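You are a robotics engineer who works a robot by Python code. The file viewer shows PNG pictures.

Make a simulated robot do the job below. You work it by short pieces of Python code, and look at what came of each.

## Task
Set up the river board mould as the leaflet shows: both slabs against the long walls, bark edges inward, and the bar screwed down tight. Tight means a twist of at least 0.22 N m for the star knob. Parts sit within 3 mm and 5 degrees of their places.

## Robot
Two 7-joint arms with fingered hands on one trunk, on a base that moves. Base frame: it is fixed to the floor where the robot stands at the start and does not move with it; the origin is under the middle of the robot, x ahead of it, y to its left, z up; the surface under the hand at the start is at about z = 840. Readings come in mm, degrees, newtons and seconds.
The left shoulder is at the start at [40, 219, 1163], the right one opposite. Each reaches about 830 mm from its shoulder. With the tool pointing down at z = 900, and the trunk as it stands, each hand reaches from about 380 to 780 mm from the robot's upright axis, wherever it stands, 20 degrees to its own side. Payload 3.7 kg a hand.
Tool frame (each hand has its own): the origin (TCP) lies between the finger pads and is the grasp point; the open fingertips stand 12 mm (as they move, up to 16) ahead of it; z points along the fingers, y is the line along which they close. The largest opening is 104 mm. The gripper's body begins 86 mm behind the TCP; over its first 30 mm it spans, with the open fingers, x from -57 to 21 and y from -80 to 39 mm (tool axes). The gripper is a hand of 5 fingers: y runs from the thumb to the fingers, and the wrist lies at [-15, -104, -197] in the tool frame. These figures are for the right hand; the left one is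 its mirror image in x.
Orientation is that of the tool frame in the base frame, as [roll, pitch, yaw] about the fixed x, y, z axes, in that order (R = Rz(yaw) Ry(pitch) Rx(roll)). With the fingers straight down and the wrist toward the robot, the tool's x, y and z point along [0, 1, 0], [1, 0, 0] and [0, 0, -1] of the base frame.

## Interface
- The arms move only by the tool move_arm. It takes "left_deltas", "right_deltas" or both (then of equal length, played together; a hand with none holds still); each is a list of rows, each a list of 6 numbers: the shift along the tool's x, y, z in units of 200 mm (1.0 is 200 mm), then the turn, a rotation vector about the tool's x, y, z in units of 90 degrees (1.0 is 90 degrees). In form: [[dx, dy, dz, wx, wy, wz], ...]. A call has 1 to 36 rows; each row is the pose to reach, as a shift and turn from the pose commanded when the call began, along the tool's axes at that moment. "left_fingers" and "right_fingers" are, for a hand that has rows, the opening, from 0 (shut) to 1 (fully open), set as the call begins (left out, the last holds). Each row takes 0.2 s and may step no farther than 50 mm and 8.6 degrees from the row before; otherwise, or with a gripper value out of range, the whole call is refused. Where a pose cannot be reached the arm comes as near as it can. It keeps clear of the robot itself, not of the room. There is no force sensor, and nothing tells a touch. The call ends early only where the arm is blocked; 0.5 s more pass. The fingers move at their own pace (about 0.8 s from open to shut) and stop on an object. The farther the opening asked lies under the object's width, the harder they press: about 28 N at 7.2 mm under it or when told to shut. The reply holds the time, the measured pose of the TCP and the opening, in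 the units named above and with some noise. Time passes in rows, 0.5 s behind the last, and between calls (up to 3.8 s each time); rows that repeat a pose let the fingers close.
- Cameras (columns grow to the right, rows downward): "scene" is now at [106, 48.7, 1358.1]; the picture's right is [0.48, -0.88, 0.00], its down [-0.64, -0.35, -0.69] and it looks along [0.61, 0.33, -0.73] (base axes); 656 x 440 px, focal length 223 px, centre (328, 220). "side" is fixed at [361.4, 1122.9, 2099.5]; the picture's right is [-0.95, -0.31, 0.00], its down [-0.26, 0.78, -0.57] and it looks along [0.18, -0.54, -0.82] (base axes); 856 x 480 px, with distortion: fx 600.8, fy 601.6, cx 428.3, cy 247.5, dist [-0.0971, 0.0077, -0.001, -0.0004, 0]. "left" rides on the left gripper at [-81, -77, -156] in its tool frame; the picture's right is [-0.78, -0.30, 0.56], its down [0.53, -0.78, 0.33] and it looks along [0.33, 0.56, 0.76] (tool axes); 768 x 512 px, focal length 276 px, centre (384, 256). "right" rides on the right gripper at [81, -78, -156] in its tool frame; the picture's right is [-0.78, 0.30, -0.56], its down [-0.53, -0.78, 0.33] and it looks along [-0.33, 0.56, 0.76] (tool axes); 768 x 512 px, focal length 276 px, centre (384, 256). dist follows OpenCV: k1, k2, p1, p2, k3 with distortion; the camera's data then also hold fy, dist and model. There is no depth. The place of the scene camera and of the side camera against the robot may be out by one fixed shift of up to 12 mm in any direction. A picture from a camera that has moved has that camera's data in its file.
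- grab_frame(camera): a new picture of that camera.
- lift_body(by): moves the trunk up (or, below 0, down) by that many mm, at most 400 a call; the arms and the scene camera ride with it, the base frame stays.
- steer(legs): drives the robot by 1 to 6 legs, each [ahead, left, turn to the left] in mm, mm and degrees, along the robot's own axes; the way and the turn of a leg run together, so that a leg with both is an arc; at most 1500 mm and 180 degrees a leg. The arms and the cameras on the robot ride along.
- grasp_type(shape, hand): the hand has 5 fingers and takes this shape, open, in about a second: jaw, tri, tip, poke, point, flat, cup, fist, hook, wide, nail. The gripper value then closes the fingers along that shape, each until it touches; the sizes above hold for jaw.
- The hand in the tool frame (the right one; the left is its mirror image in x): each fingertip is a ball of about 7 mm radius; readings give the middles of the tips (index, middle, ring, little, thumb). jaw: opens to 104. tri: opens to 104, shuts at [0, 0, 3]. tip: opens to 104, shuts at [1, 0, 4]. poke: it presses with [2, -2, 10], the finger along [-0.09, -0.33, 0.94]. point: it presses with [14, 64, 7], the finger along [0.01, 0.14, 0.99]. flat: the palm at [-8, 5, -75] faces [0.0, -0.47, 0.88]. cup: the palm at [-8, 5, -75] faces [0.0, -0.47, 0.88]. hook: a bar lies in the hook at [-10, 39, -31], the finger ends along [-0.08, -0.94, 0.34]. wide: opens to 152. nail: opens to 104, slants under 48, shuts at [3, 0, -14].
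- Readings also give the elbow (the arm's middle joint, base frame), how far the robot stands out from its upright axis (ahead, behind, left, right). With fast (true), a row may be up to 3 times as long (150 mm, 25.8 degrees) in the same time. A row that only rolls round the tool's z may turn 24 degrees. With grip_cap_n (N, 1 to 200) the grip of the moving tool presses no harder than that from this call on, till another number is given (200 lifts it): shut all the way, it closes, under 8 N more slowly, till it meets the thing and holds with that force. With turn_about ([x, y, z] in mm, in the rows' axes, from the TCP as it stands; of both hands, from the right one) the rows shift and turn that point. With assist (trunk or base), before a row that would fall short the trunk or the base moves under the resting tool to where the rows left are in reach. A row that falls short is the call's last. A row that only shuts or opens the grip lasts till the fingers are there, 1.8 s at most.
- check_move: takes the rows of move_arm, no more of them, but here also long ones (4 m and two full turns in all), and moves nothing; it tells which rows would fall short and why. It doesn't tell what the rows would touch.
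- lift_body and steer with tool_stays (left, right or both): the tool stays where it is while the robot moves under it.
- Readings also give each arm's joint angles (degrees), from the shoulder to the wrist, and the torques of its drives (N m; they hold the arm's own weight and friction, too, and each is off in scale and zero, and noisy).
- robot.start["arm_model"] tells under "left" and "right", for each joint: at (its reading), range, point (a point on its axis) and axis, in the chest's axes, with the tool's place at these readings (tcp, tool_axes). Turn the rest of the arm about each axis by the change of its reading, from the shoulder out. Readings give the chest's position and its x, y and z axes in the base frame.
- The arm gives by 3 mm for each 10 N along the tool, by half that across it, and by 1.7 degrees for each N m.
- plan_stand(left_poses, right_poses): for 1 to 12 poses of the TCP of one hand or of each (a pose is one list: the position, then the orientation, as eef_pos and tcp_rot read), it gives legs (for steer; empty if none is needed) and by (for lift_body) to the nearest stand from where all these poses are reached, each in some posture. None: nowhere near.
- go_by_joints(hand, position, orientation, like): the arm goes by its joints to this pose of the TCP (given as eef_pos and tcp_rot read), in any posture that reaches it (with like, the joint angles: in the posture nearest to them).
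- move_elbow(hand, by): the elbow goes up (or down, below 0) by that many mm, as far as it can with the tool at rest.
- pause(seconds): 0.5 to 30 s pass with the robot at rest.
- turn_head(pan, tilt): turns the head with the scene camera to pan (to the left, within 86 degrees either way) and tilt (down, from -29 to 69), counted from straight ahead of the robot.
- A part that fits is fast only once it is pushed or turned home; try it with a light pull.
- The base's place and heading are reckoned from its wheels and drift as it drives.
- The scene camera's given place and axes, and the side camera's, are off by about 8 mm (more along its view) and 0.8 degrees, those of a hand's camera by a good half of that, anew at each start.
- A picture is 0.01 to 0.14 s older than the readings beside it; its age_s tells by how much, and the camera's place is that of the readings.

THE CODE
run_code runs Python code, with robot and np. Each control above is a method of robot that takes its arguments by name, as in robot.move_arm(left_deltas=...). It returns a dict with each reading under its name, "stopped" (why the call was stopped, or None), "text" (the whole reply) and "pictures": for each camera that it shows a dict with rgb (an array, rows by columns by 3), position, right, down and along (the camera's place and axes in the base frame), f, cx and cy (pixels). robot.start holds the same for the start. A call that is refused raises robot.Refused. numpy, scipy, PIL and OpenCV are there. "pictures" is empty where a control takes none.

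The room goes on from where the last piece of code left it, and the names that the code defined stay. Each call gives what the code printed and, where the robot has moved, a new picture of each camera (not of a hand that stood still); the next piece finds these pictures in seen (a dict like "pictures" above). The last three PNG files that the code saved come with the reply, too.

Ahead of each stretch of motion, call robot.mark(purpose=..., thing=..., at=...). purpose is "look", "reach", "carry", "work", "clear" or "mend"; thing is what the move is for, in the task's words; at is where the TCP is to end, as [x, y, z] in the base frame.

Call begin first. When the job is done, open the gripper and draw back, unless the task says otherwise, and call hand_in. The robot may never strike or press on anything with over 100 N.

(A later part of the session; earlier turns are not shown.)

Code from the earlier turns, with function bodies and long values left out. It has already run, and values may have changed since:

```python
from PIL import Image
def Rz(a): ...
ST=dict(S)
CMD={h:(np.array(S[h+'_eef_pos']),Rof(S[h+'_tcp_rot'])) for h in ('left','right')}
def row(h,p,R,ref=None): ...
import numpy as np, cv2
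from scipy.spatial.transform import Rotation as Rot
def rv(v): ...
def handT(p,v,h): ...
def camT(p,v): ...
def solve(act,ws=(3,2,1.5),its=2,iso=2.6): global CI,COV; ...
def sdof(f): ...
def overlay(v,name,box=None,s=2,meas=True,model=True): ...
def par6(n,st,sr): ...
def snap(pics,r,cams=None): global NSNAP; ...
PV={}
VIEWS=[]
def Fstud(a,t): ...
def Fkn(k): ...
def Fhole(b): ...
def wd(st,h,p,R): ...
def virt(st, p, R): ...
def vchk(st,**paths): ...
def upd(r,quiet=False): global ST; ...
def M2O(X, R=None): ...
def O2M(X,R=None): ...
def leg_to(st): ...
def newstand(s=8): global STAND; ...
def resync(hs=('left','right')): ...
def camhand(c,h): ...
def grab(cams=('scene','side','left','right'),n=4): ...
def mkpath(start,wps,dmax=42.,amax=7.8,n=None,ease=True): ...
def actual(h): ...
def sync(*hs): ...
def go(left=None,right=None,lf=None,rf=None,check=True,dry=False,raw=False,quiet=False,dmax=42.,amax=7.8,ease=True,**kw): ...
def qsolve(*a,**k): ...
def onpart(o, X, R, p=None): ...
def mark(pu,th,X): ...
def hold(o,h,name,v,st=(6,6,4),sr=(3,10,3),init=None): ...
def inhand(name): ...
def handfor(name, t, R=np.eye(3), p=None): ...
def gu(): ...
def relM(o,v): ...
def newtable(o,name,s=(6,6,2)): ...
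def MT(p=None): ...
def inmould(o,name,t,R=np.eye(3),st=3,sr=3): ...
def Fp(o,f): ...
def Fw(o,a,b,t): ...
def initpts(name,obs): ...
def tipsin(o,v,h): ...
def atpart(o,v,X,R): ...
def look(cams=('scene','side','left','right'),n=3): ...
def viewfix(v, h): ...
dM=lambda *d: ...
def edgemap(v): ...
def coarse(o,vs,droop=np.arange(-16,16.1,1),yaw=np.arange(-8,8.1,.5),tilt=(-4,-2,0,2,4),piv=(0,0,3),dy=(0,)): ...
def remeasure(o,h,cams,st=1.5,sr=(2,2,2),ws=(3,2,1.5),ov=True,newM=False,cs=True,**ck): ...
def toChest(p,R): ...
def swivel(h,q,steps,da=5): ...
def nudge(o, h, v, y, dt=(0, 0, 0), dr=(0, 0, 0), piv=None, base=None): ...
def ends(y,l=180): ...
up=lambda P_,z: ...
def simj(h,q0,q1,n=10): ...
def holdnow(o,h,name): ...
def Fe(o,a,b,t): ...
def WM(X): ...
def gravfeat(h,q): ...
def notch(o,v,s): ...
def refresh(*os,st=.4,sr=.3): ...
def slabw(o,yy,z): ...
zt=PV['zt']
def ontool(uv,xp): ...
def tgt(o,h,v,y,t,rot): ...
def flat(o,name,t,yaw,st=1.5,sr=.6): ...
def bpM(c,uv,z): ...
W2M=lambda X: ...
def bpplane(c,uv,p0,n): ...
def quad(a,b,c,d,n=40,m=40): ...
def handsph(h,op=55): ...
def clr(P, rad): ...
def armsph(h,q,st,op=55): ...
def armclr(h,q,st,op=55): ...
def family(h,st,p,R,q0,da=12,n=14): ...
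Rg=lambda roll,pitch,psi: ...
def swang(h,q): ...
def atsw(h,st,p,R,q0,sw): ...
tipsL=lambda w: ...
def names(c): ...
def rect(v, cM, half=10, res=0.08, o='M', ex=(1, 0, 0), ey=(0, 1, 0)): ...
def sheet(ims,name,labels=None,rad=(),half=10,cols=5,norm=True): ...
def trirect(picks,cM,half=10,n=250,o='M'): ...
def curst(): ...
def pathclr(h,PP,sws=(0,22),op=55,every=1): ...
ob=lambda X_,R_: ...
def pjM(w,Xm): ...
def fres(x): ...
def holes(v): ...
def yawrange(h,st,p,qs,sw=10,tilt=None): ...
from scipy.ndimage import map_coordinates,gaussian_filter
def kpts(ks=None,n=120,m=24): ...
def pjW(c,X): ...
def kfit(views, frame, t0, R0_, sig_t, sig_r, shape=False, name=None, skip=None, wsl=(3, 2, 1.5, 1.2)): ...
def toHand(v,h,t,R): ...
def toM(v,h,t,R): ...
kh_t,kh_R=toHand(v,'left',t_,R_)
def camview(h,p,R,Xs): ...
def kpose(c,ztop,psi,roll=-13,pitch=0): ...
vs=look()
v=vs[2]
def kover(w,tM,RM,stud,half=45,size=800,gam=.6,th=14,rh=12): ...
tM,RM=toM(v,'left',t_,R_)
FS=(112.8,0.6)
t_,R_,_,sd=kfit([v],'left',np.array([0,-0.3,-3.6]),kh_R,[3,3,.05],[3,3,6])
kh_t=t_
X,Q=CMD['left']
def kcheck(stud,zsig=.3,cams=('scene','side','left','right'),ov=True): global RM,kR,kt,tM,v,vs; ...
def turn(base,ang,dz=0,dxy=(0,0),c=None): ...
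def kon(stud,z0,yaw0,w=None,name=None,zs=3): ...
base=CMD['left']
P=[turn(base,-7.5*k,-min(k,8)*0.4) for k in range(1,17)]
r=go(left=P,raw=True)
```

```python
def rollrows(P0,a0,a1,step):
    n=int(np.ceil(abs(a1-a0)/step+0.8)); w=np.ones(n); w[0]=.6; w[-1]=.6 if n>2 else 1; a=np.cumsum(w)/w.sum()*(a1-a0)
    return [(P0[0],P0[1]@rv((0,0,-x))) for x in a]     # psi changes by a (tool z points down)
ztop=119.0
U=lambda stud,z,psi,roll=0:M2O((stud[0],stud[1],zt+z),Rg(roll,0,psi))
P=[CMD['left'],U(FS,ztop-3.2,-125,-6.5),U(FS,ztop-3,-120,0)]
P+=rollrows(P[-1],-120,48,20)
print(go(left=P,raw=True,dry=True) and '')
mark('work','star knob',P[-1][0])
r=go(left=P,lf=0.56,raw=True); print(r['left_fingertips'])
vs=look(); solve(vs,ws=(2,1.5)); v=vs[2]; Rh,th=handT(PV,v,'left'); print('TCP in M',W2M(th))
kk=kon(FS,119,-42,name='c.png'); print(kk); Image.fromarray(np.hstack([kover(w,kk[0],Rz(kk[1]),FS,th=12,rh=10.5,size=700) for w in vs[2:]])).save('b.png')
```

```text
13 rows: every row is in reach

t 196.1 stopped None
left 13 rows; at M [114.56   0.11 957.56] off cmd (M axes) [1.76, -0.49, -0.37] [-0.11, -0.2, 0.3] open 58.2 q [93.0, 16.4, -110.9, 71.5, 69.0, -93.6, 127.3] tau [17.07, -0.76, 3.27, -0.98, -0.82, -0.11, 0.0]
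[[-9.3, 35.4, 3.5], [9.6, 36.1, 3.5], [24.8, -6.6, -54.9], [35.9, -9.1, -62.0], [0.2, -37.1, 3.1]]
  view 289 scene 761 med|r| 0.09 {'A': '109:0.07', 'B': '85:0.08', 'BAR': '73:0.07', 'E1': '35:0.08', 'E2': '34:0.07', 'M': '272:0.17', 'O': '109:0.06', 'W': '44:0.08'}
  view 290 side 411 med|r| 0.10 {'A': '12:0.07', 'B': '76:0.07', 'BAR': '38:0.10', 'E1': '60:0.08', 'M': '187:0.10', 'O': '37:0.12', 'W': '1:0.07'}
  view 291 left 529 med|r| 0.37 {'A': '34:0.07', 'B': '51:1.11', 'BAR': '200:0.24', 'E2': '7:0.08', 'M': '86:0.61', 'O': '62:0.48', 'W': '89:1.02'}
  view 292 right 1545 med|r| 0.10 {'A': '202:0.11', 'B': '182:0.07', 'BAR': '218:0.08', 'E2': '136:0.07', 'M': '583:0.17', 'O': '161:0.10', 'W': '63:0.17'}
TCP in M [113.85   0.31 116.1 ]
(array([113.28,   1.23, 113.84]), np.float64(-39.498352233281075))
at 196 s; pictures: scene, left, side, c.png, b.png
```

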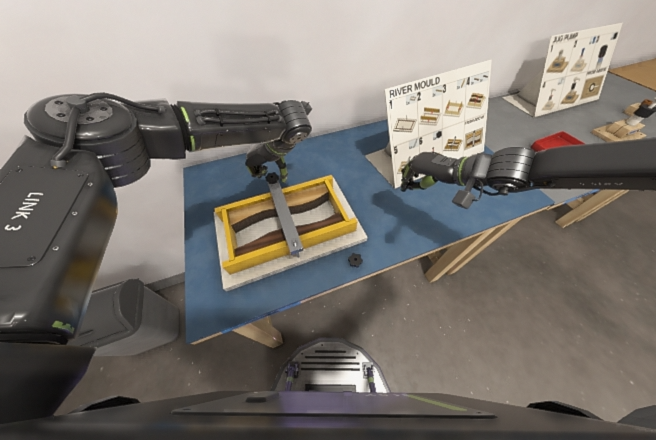

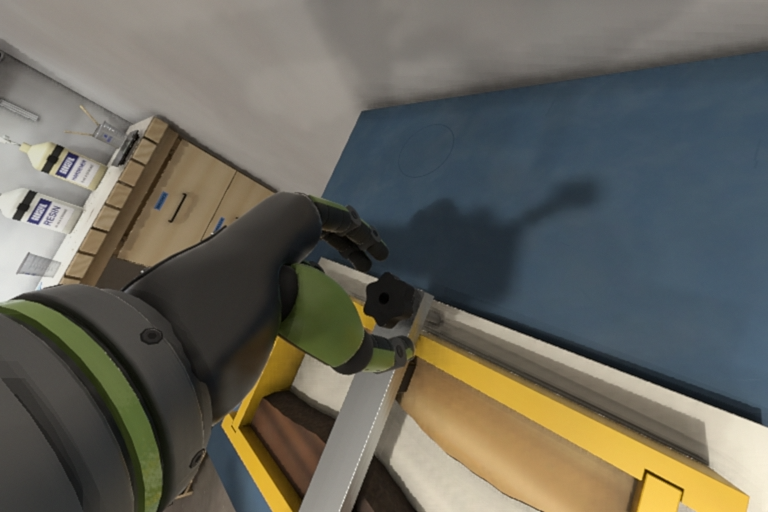

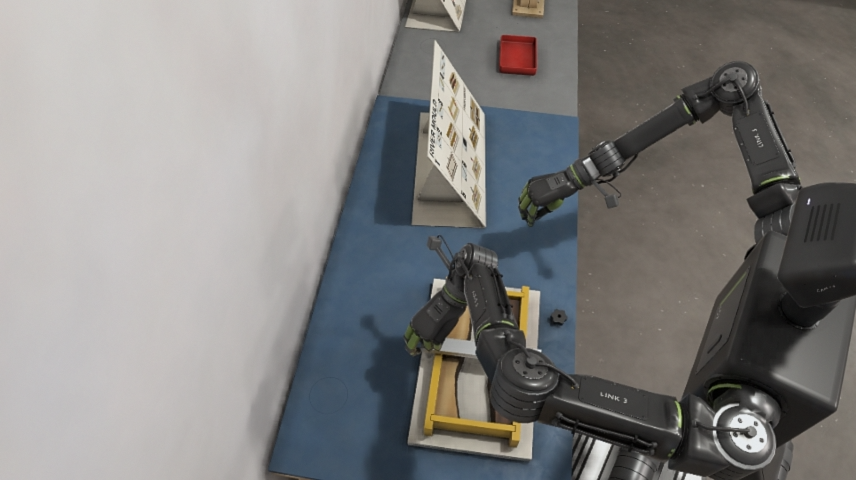

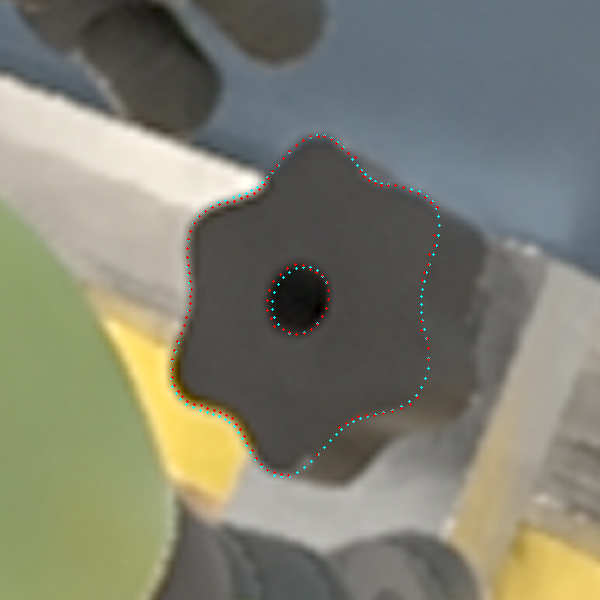

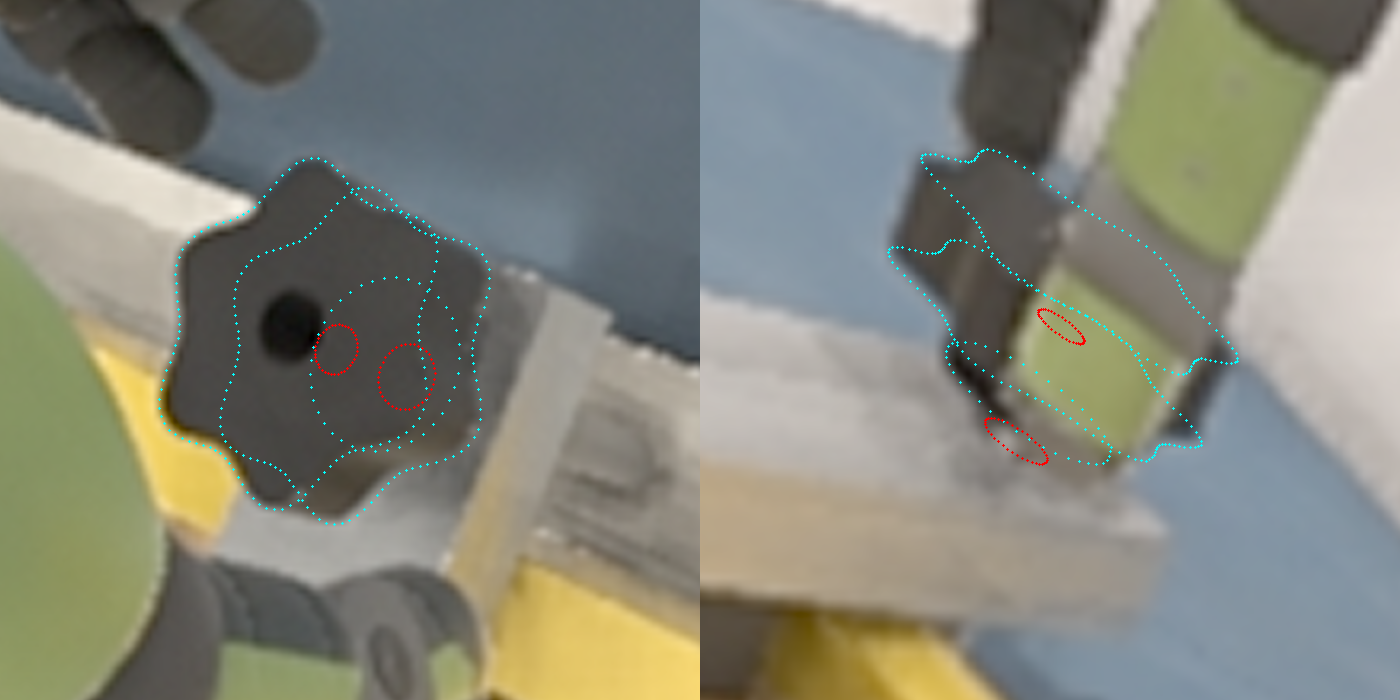

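```python
vs=look(); solve(vs,ws=(3,2,1.5)); v=vs[2]; Rh,th=handT(PV,v,'left'); print('TCP in M',W2M(th)); kk=kon(FS,114,-40); print(kk)
ztop=kk[0][2]; psi=kk[1]+90
P0=U(FS,ztop-3.6,psi)
mark('work','star knob',P0[0])
r=go(left=[P0],raw=True)
P=[P0]+rollrows(P0,0,-180,15)
r=go(left=P,lf=26.5/104,raw=True); print(r['left_fingertips'])
vs=look(); solve(vs,ws=(3,2,1.5)); v=vs[2]; Rh,th=handT(PV,v,'left'); print('TCP in M',W2M(th))
kk=kon(FS,ztop-1,kk[1],name='c.png'); print(kk); Image.fromarray(np.hstack([kover(w,kk[0],Rz(kk[1]),FS,th=12,rh=10.5,size=700) for w in vs[2:]])).save('b.png')
```

```text
view 293 scene 763 med|r| 0.09 {'A': '109:0.07', 'B': '85:0.08', 'BAR': '73:0.07', 'E1': '35:0.07', 'E2': '34:0.07', 'M': '272:0.17', 'O': '111:0.06', 'W': '44:0.08'}
  view 294 side 412 med|r| 0.10 {'A': '12:0.06', 'B': '76:0.07', 'BAR': '37:0.11', 'E1': '60:0.08', 'M': '186:0.10', 'O': '40:0.11', 'W': '1:0.07'}
  view 295 left 654 med|r| 0.47 {'A': '35:0.08', 'B': '121:1.16', 'BAR': '206:0.24', 'E2': '9:0.03', 'M': '129:0.64', 'O': '66:0.52', 'W': '88:0.93'}
  view 296 right 1546 med|r| 0.09 {'A': '203:0.12', 'B': '182:0.07', 'BAR': '217:0.08', 'E2': '137:0.08', 'M': '583:0.18', 'O': '161:0.10', 'W': '63:0.18'}
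TCP in M [113.55   0.27 116.02]
(array([112.97,   1.22, 113.74]), np.float64(-39.50096339996633))
t 196.9 stopped None
left 1 rows; at M [112.68  -0.37 952.06] off cmd (M axes) [-0.12, -0.97, -0.0] [-0.01, -0.09, -0.15] open 58.2 q [92.2, 15.5, -110.8, 69.6, 69.3, -94.2, 128.4] tau [16.64, -0.98, 3.54, -1.03, -0.94, -0.16, -0.01]
t 200.8 stopped None
left 14 rows; at M [112.37   0.13 952.58] off cmd (M axes) [-0.43, -0.47, 0.51] [-0.34, -0.52, -0.22] open 29.3 q [81.2, 20.1, -87.4, 32.4, 122.9, -86.8, -99.1] tau [20.14, 1.82, 2.52, -1.51, -0.37, 0.76, -0.16]
[[-9.5, 22.4, 4.8], [8.6, 22.1, 3.8], [24.7, -4.2, -65.4], [37.3, -5.1, -71.1], [-1.6, -22.0, 3.2]]
  view 297 scene 761 med|r| 0.08 {'A': '108:0.04', 'B': '85:0.09', 'BAR': '77:0.08', 'E1': '35:0.08', 'E2': '34:0.07', 'M': '271:0.16', 'O': '107:0.05', 'W': '44:0.08'}
  view 298 side 506 med|r| 0.10 {'A': '32:0.11', 'B': '64:0.08', 'BAR': '43:0.13', 'E1': '34:0.08', 'E2': '64:0.06', 'M': '208:0.10', 'O': '29:0.11', 'W': '32:0.13'}
  view 299 left 1726 med|r| 0.13 {'A': '256:0.11', 'B': '208:0.14', 'BAR': '408:0.08', 'E1': '135:0.09', 'E2': '92:0.08', 'M': '167:0.13', 'O': '112:0.29', 'W': '348:0.68'}
  view 300 right 1560 med|r| 0.10 {'A': '203:0.08', 'B': '188:0.08', 'BAR': '224:0.08', 'E2': '136:0.07', 'M': '586:0.17', 'O': '161:0.10', 'W': '62:0.16'}
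TCP in M [112.5    0.3  110.16]
(array([111.57,   0.53, 114.97]), np.float64(-38.57177405848034))
at 201 s; pictures: scene, left, side, c.png, b.png
```

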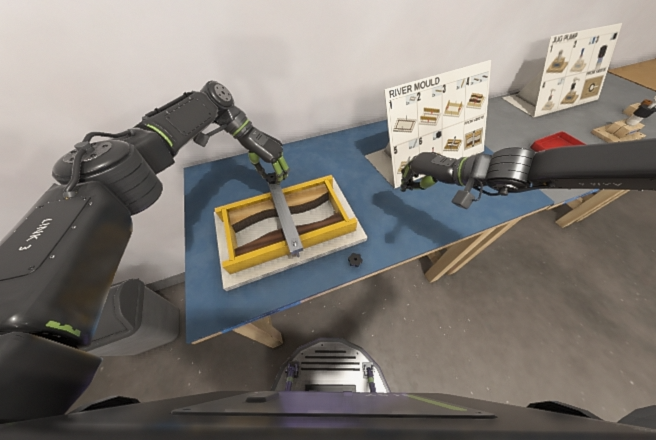

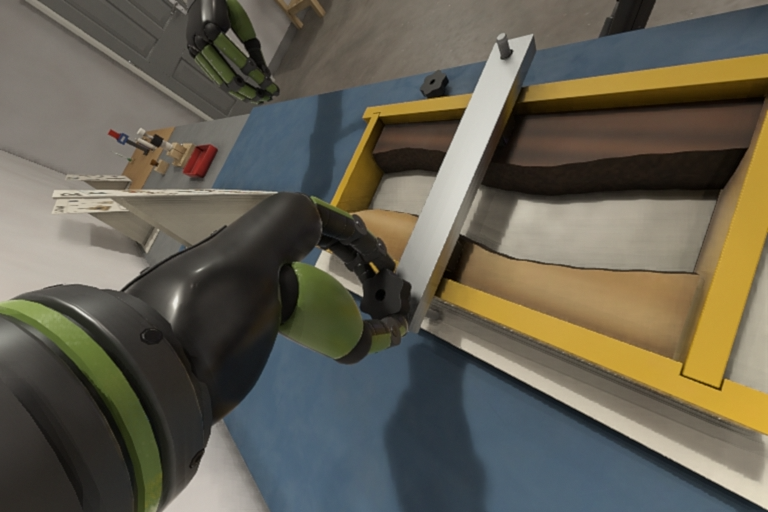

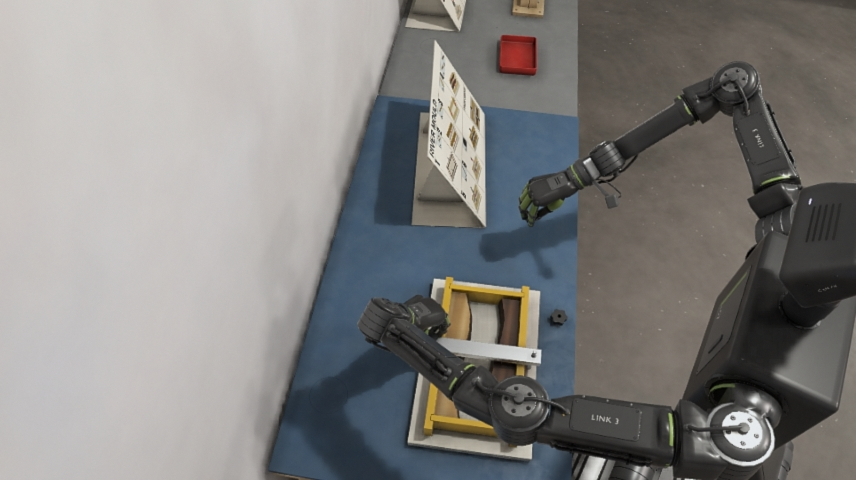

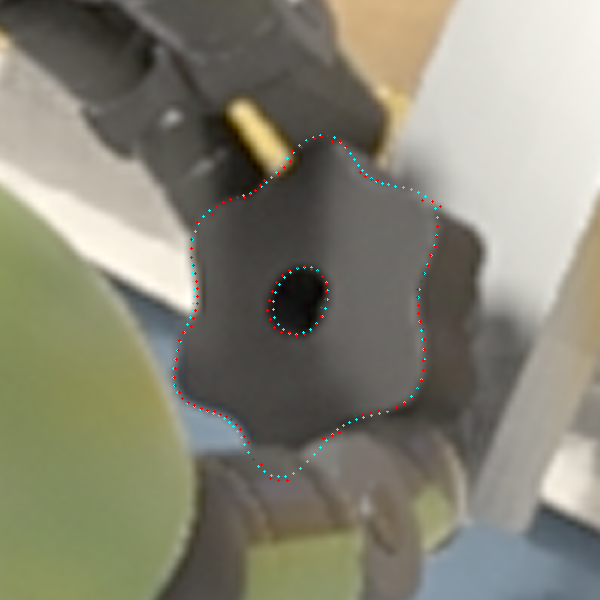

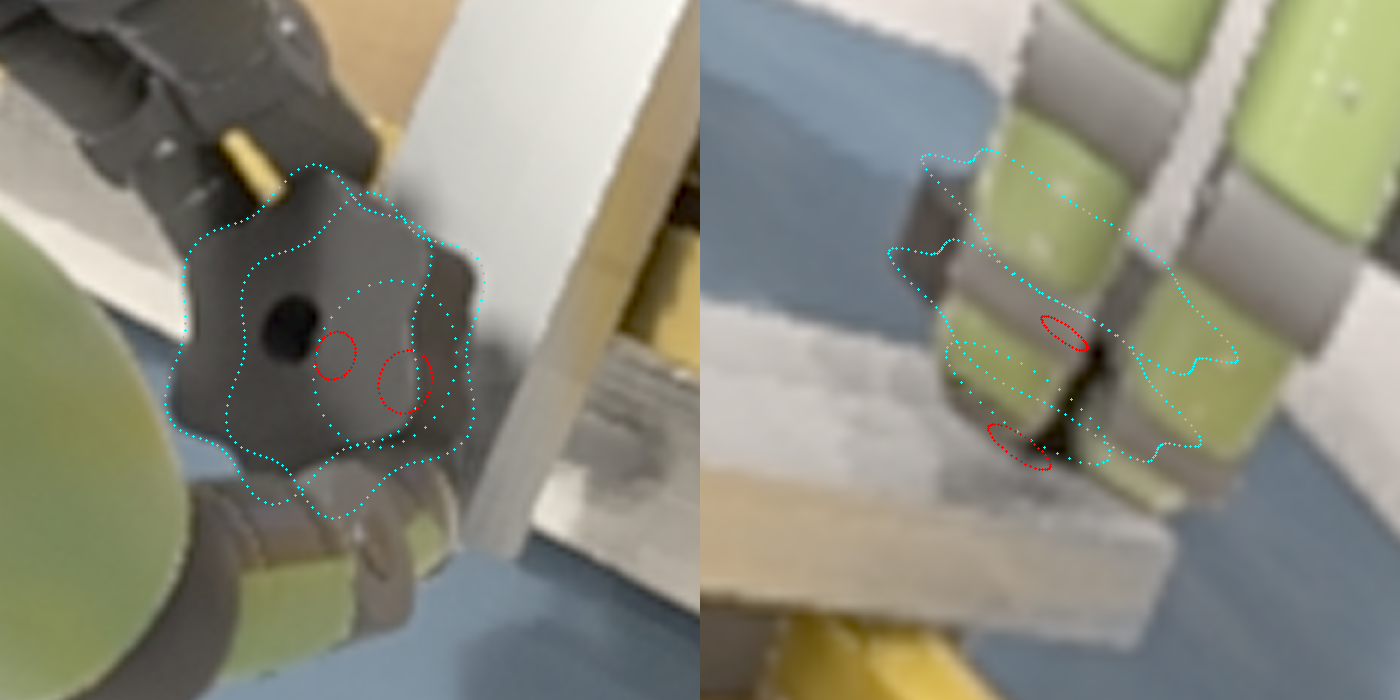

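```python
def unwind(stud,z,psi_from,psi_to,op=0.56,step=21):
    Pa=U(stud,z,psi_from); P=[CMD['left'],(Pa[0],Pa[1]@rv((0,0,-7)))]+rollrows(Pa,7,psi_to-psi_from,step)
    mark('work','star knob',P[-1][0]); return go(left=P,lf=op,raw=True)
r=unwind(FS,ztop-4.2,psi-180,psi)
vs=look(); solve(vs,ws=(5,3,2,1.5)); v=vs[2]; Rh,th=handT(PV,v,'left'); print('TCP in M',W2M(th)); kk=kon(FS,113.5,-39); print(kk)
byid={w['id']:w for w in VIEWS}
def sidecrop(w,stud,zc=104,half=28,res=.07):
    c0=W2M(camT(PV,w)['position']); d=np.array([stud[0],stud[1],0])-c0*[1,1,0]; d/=np.linalg.norm(d); return rect(w,(stud[0],stud[1],zc),half,res,ex=(0,0,1),ey=(-d[1],d[0],0))
sheet([sidecrop(w,FS) for w in (byid[296],vs[3])],'b.png',None,half=28,cols=2); overlay(v,'c.png',(280,240,768,512),2.8,meas=False)
```

```text
t 204.7 stopped None
left 12 rows; at M [114.2   -0.08 951.1 ] off cmd (M axes) [1.4, -0.68, -0.37] [-0.31, -0.38, 0.25] open 58.4 q [88.5, 19.0, -103.3, 73.9, 60.7, -95.9, 122.9] tau [16.72, -0.77, 3.79, -0.7, -0.87, -0.11, -0.03]
  view 301 scene 747 med|r| 0.10 {'A': '109:0.07', 'B': '85:0.09', 'BAR': '63:0.08', 'E1': '35:0.07', 'E2': '34:0.05', 'M': '268:0.15', 'O': '109:0.06', 'W': '44:0.07'}
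  view 302 side 385 med|r| 0.10 {'A': '11:0.12', 'B': '77:0.09', 'BAR': '30:0.10', 'E1': '43:0.10', 'E2': '1:0.88', 'M': '190:0.10', 'O': '33:0.12'}
  view 303 left 866 med|r| 0.16 {'A': '22:0.05', 'B': '231:0.14', 'BAR': '194:0.11', 'E2': '23:0.10', 'M': '231:0.15', 'O': '78:0.41', 'W': '87:0.70'}
  view 304 right 1541 med|r| 0.10 {'A': '204:0.11', 'B': '184:0.08', 'BAR': '209:0.07', 'E2': '137:0.07', 'M': '585:0.17', 'O': '160:0.09', 'W': '62:0.17'}
TCP in M [113.76  -0.37 109.83]
(array([112.52,   1.23, 112.43]), np.float64(-38.22833456766969))
at 205 s; pictures: scene, left, side, b.png, c.png
```

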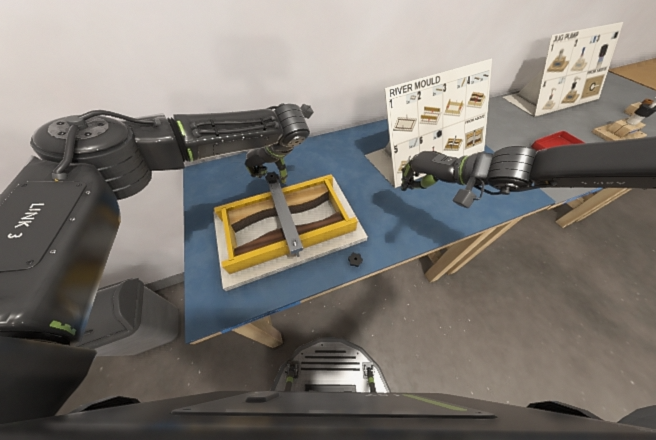

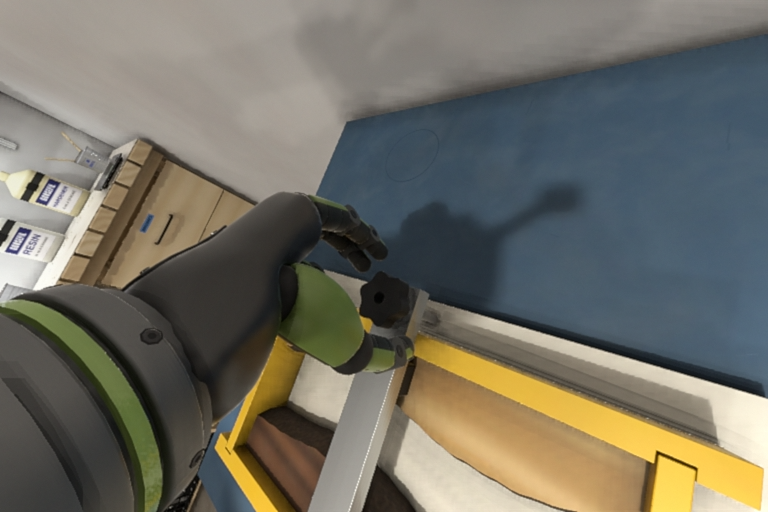

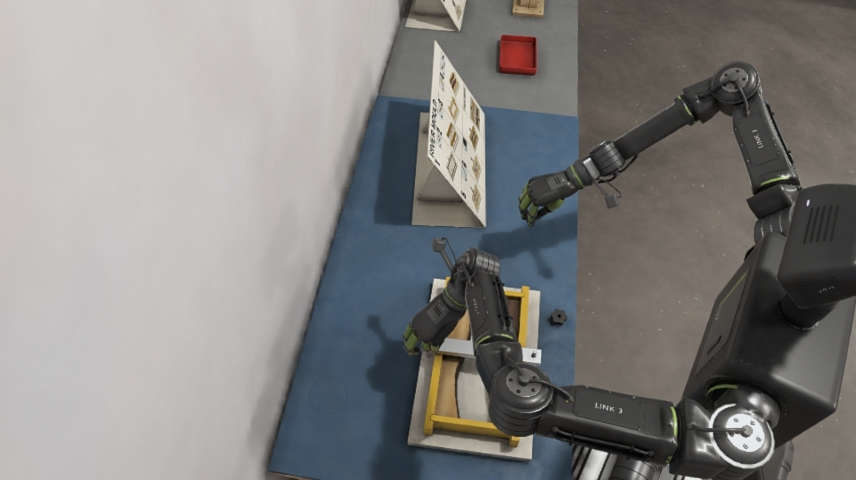

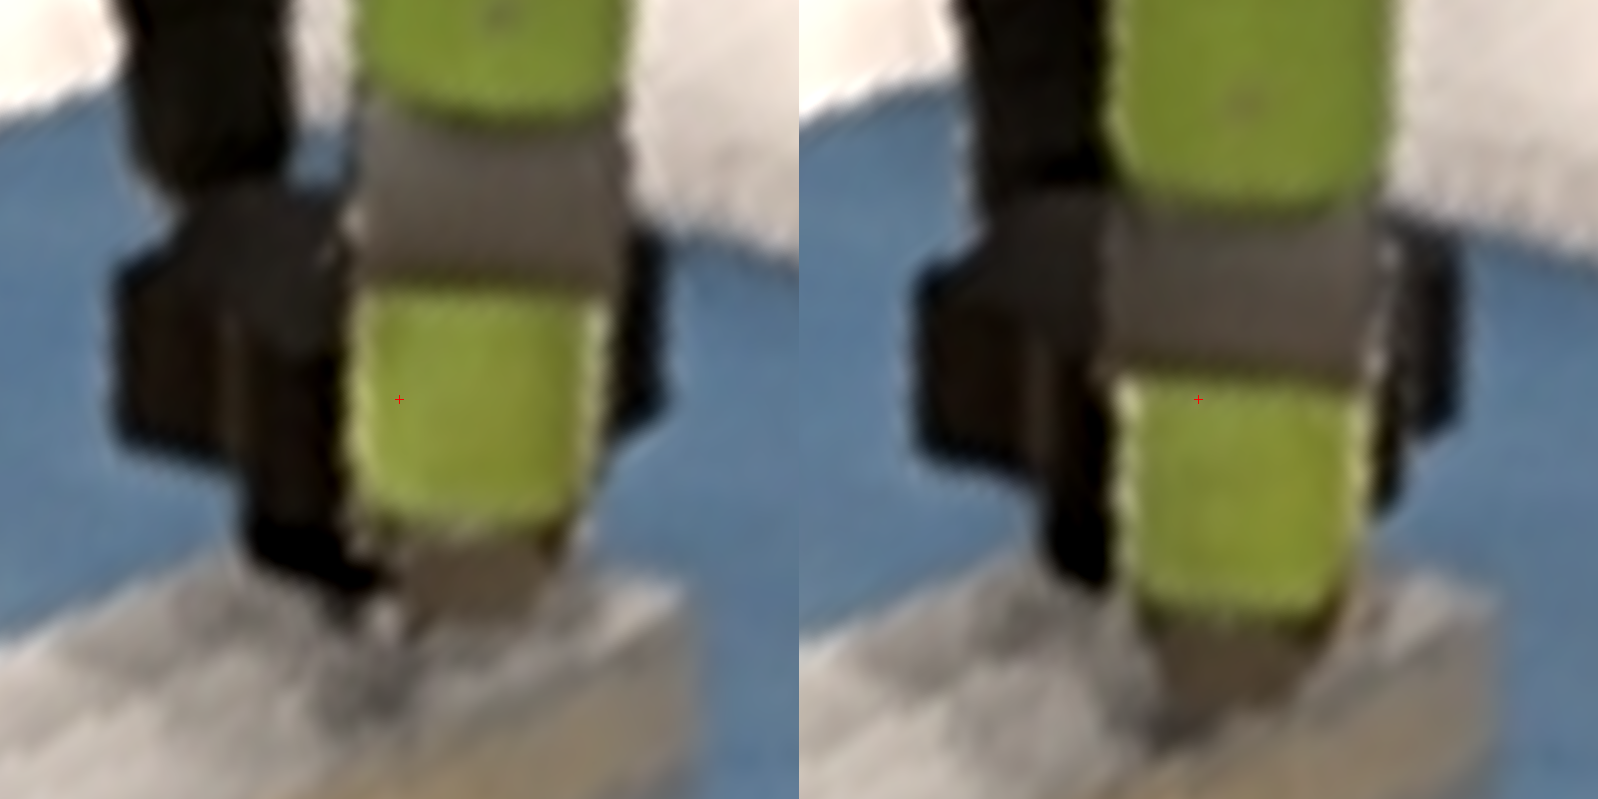

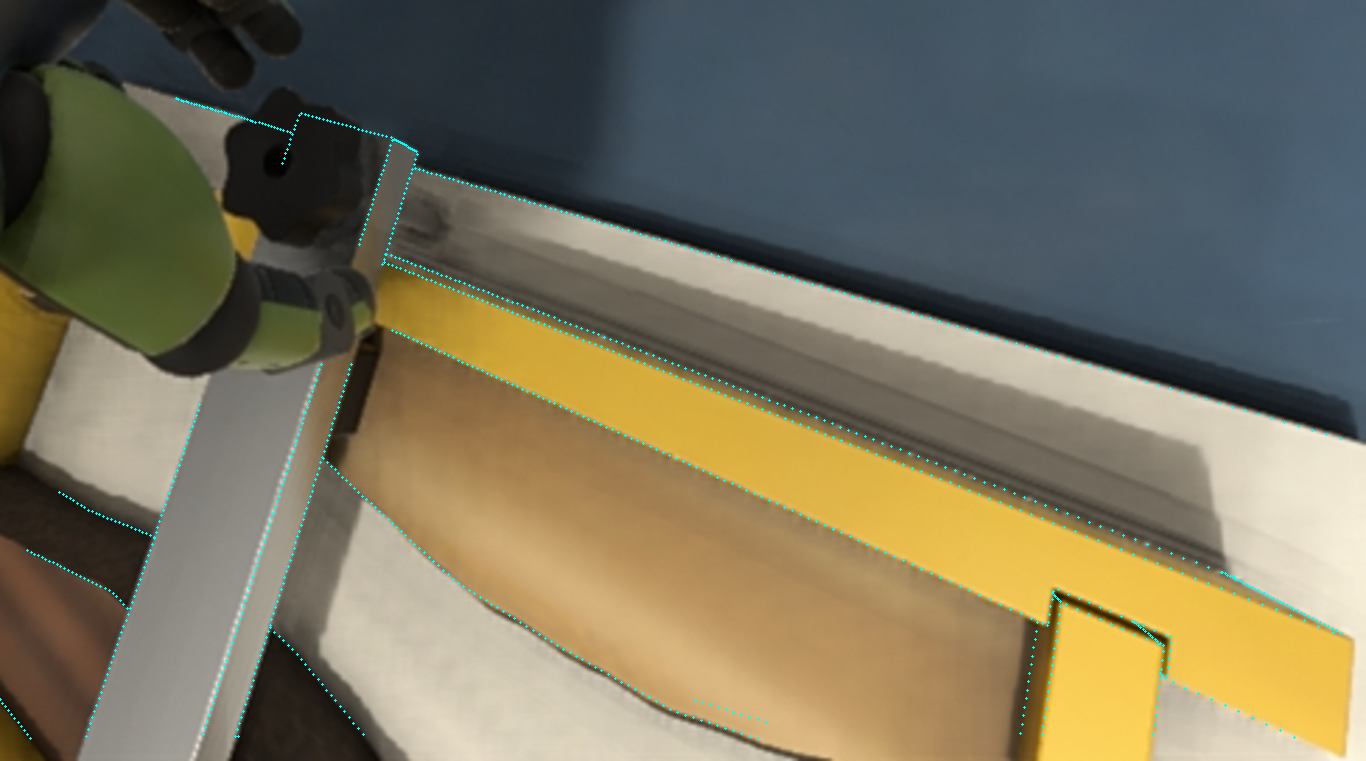

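```python
print(ST["left joints allow a turn about the tool's z of"])
FS=(112.4,0.8)
def edgez(w,stud,lat=17.5,zc=104):
    # height of the star's lower edge on its left side, seen from the right hand's camera
    im=sidecrop(w,stud,zc,28,.07).mean(2); j=int(400-lat/.07); col=gaussian_filter(im[:,j-12:j+12].mean(1),6); g=np.diff(col); k=380+np.argmax(g[380:600]); return zc+(400-k-1)*.07
print(edgez(byid[296],FS),edgez(vs[3],FS))
def stroke(stud,ang=-180,step=15,op=26.5):
    P0=CMD['left']; P=[P0]+rollrows(P0,0,ang,step); mark('work','star knob',P[-1][0]); return go(left=P,lf=op/104,raw=True)
def quietly(f,*a,**k):
    import io,contextlib
    with contextlib.redirect_stdout(io.StringIO()): return f(*a,**k)
zh=109.5
for it in range(3):
    r=stroke(FS); zh-=0.63
    if r['stopped']: break
    r=unwind(FS,zh,psi-180,psi)
    vs=look(('left','right')); quietly(solve,vs,ws=(5,3,2,1.5)); v=vs[0]; kk=kon(FS,zh+3,psi-90); print('  knob',kk,'edge z %.2f'%edgez(vs[1],FS))
    if r['stopped'] or abs(kk[1]-(psi-90))>8: break
sheet([sidecrop(w,FS) for w in (byid[296],vs[1])],'b.png',None,half=28,cols=2)
```

```text
[180.0, -50.0]
100.36 99.52
t 208.7 stopped None
left 14 rows; at M [112.53   3.06 950.6 ] off cmd (M axes) [-0.25, 2.51, -0.87] [0.26, -0.05, 0.18] open 29.2 q [81.6, 11.4, -86.7, 15.6, 120.7, -95.9, -110.7] tau [20.58, 0.29, 1.47, -0.34, 0.35, 1.4, -0.23]
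Traceback (most recent call last):
  File "code144", line 16, in <module>
    r=unwind(FS,zh,psi-180,psi)
  File "code143", line 3, in unwind
    mark('work','star knob',P[-1][0]); return go(left=P,lf=op,raw=True)
                                              ~~^^^^^^^^^^^^^^^^^^^^^^^
  File "code16", line 28, in go
    if 'fall short' in t: raise Exception(t)
                          ^^^^^^^^^^^^^^^^^^
Exception: left hand would fall short: row 12 (row 12: the arm is stretched; short by 2.0 mm and 178.0 degrees; another posture of the arm reaches the last pose; with assist the robot looks for a place from which the rows are in reach)
at 209 s; pictures: scene, left, side
```

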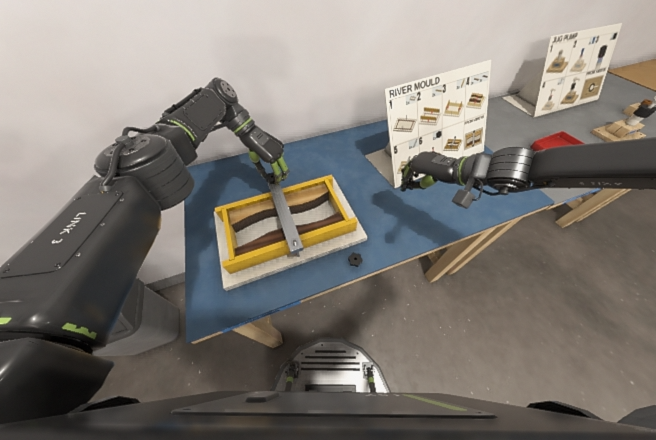

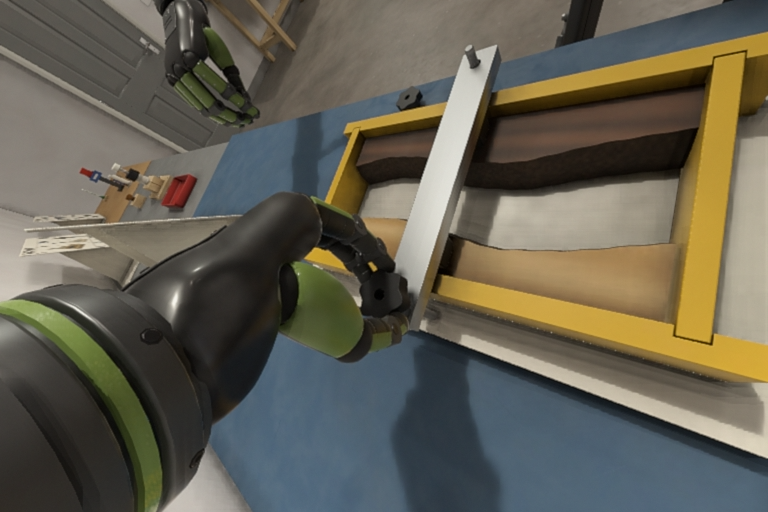

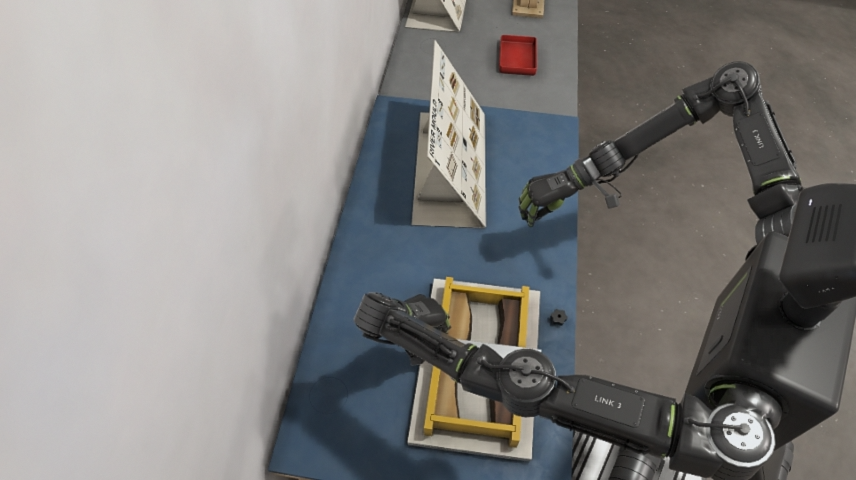

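```python
def rows_unwrapped(h,P):
    out=[]; prev=np.zeros(3)
    for p,R in P:
        rw=np.array(row(h,p,R),float); w=rw[3:]; a=np.linalg.norm(w)
        if a>1e-6: w=min([w*(a+4*k)/a for k in(-1,0,1)],key=lambda z:np.linalg.norm(z-prev))
        prev=w; out.append([float(z) for z in np.r_[rw[:3],w]])
    return out
def goraw(h,P,f=None,**kw):
    a={h+'_deltas':rows_unwrapped(h,P)}; t=robot.check_move(**a)['text']
    if 'fall short' in t: raise Exception(t.split('\n')[0])
    if f is not None: a[h+'_fingers']=f
    r=upd(robot.move_arm(**a,**kw),True); CMD[h]=P[-1]; X,Q=actual(h); e=Rot.from_matrix(Q@CMD[h][1].T).as_rotvec(degrees=True)
    print('t',r['time_s'],r['stopped'],'psi %.1f'%psiof(h),'z %.1f'%(O2M(X)[2]-zt),'off',np.round(O2M(X)-O2M(CMD[h][0]),2).tolist(),np.round(e@M2O((0,0,0),np.eye(3))[1],2).tolist(),'open',r[h+'_opening'],'j4',r[h+'_joint angles'][3],'tau',r[h+'_joint torques']); return r
def psiof(h='left'): R=O2M(*CMD[h])[1]; return np.degrees(np.arctan2(R[1,1],R[0,1]))
def unwind(stud,z,psi_from,psi_to,op=0.56,step=21):
    Pa=U(stud,z,psi_from+7); P=[CMD['left'],Pa]+rollrows(Pa,0,psi_to-psi_from-7,step)
    mark('work','star knob',P[-1][0]); return goraw('left',P,op)
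def stroke(stud,ang=-180,step=15,op=26.5):
    P0=CMD['left']; P=[P0]+rollrows(P0,0,ang,step); mark('work','star knob',P[-1][0]); return goraw('left',P,op/104)
vs=look(('left','right')); quietly(solve,vs,ws=(5,3,2,1.5)); v=vs[0]; kk=kon(FS,112,-42,name='c.png'); print(kk,psiof())
psi=kk[1]+90; r=unwind(FS,zh,psiof(),psi)
vs=look(('left','right')); quietly(solve,vs,ws=(5,3,2,1.5)); v=vs[0]; kk=kon(FS,zh+3,psi-90); print('  knob',kk,'edge z %.2f'%edgez(vs[1],FS))
sheet([sidecrop(w,FS) for w in (byid[296],vs[1])],'b.png',None,half=28,cols=2)
```

```text
(array([111.87,   0.71, 114.18]), np.float64(-31.863533538209058)) -136.51187094555846
t 212.8 None psi 58.1 z 109.2 off [1.2, 0.98, 0.33] [-0.05, -0.38, -0.0] open 58.0 j4 64.8 tau [17.39, 0.24, 3.21, -0.72, -0.84, -0.14, 0.0]
  knob (array([112.36,   1.  , 112.24]), np.float64(-30.363592177687597)) edge z 98.19
at 213 s; pictures: scene, left, side, c.png, b.png
```

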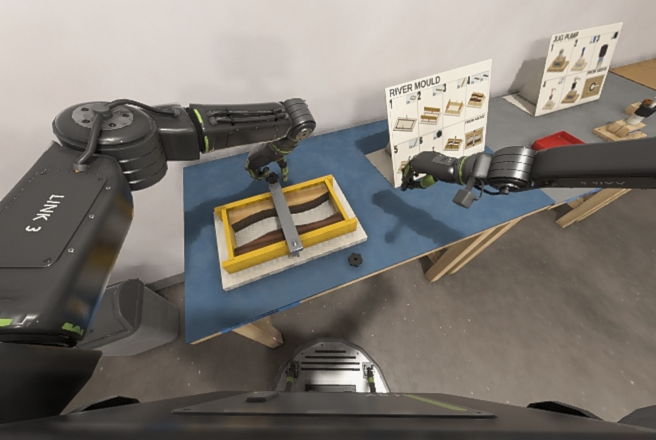

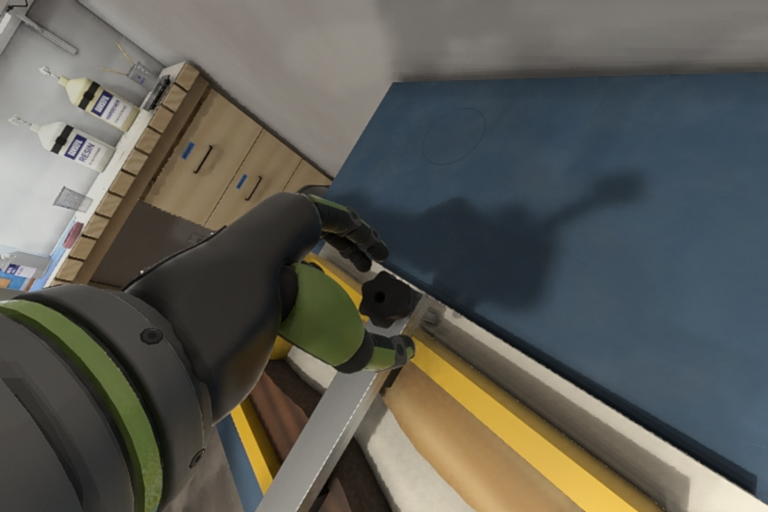

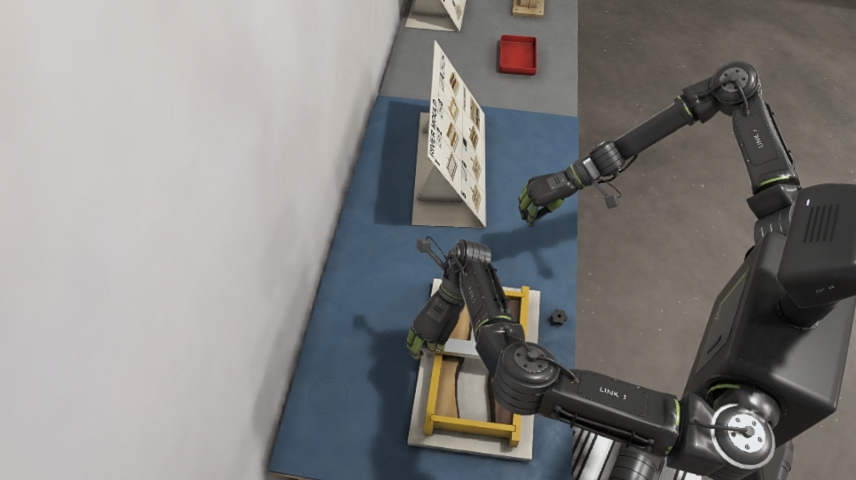

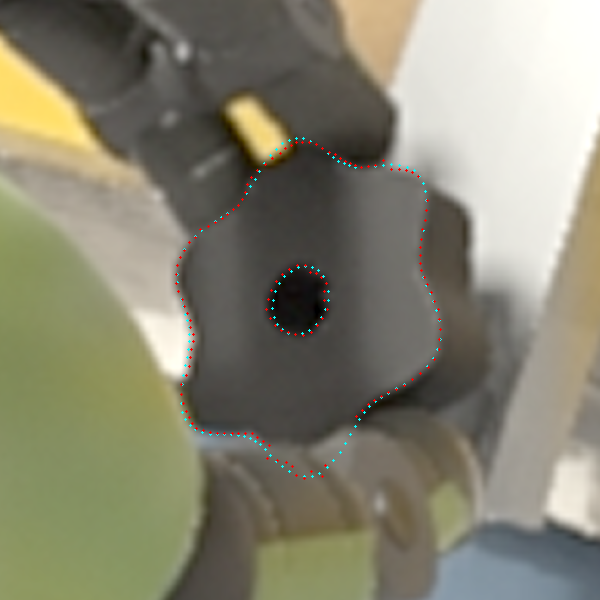

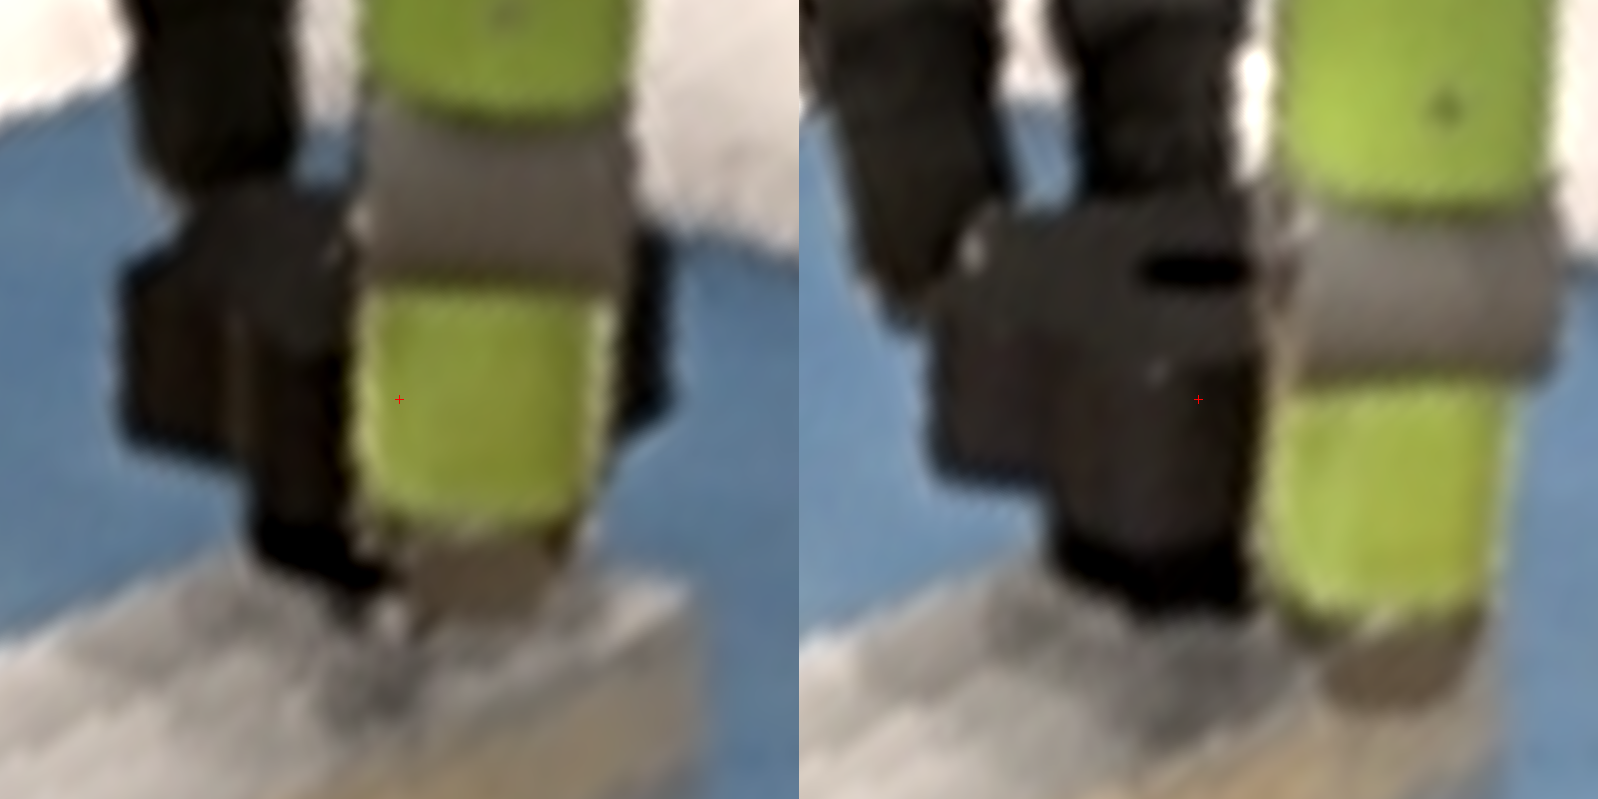

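```python
def holez(w,stud,z0):
    im=gaussian_filter(sidecrop(w,stud,104,28,.07).mean(2),3); j0=int(400-(z0-104)/.07); col=im[j0-40:j0+40,370:410].mean(1); d=np.maximum(np.median(col)-col-2,0); return 104+(400-(j0-40+.5+(d*np.arange(80)).sum()/d.sum()))*.07
print(holez(vs[1],FS,113))
psi=psiof(); yaw=kk[1]
for it in range(3):
    ang=-182-(yaw+90-60)*.8
    r=stroke(FS,max(ang,-125-psi)); zh-=0.63
    if r['stopped']: break
    r=unwind(FS,zh,psiof(),60); psi=60
    vs=look(('left','right')); quietly(solve,vs,ws=(5,3,2,1.5)); v=vs[0]; kk=kon(FS,zh+3,-30); yaw=kk[1]; print('  knob',kk,'hole z %.2f edge z %.2f'%(holez(vs[1],FS,zh+4.2),edgez(vs[1],FS)))
    if r['stopped'] or abs(yaw+30)>12: break
sheet([sidecrop(w,FS) for w in (byid[296],vs[1])],'b.png',None,half=28,cols=2)
```

```text
112.99093517245828
t 216.8 None psi -123.6 z 108.9 off [-0.19, 0.05, 0.04] [-0.13, -0.65, -0.33] open 29.0 j4 41.2 tau [19.29, 1.79, 3.33, -0.91, -0.06, 0.18, -0.03]
t 220.7 None psi 60.0 z 108.5 off [0.34, -1.03, 0.22] [0.16, -0.03, 0.2] open 58.4 j4 62.7 tau [17.06, -0.27, 3.05, -0.5, -0.81, -0.24, 0.0]
  knob (array([112.23,   0.93, 111.61]), np.float64(-31.837233167070693)) hole z 112.37 edge z 97.84
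t 224.7 None psi -120.5 z 109.3 off [-0.81, -0.58, 1.02] [-0.37, -0.36, -0.36] open 29.6 j4 43.4 tau [19.68, 3.09, 3.72, -0.74, -0.4, 0.43, -0.12]
t 228.6 None psi 60.0 z 107.4 off [0.35, -0.25, -0.18] [-0.09, -0.49, -0.03] open 57.8 j4 63.4 tau [17.19, 0.08, 3.15, -0.22, -0.9, -0.16, -0.02]
  knob (array([112.23,   0.93, 111.02]), np.float64(-30.433395267718208)) hole z 111.67 edge z 97.00
t 232.5 None psi -121.7 z 108.5 off [-0.46, 0.6, 0.88] [-0.18, 0.04, -0.08] open 30.4 j4 41.7 tau [18.98, 1.31, 3.17, -0.26, 0.14, 0.3, -0.08]
t 236.6 None psi 60.0 z 107.0 off [0.35, 1.4, 0.02] [0.01, -0.16, 0.17] open 57.8 j4 62.9 tau [16.77, -0.86, 2.83, -1.16, -0.89, -0.15, 0.01]
  knob (array([112.24,   0.88, 110.56]), np.float64(-30.559404633953054)) hole z 111.13 edge z 96.44
at 237 s; pictures: scene, side, b.png
```

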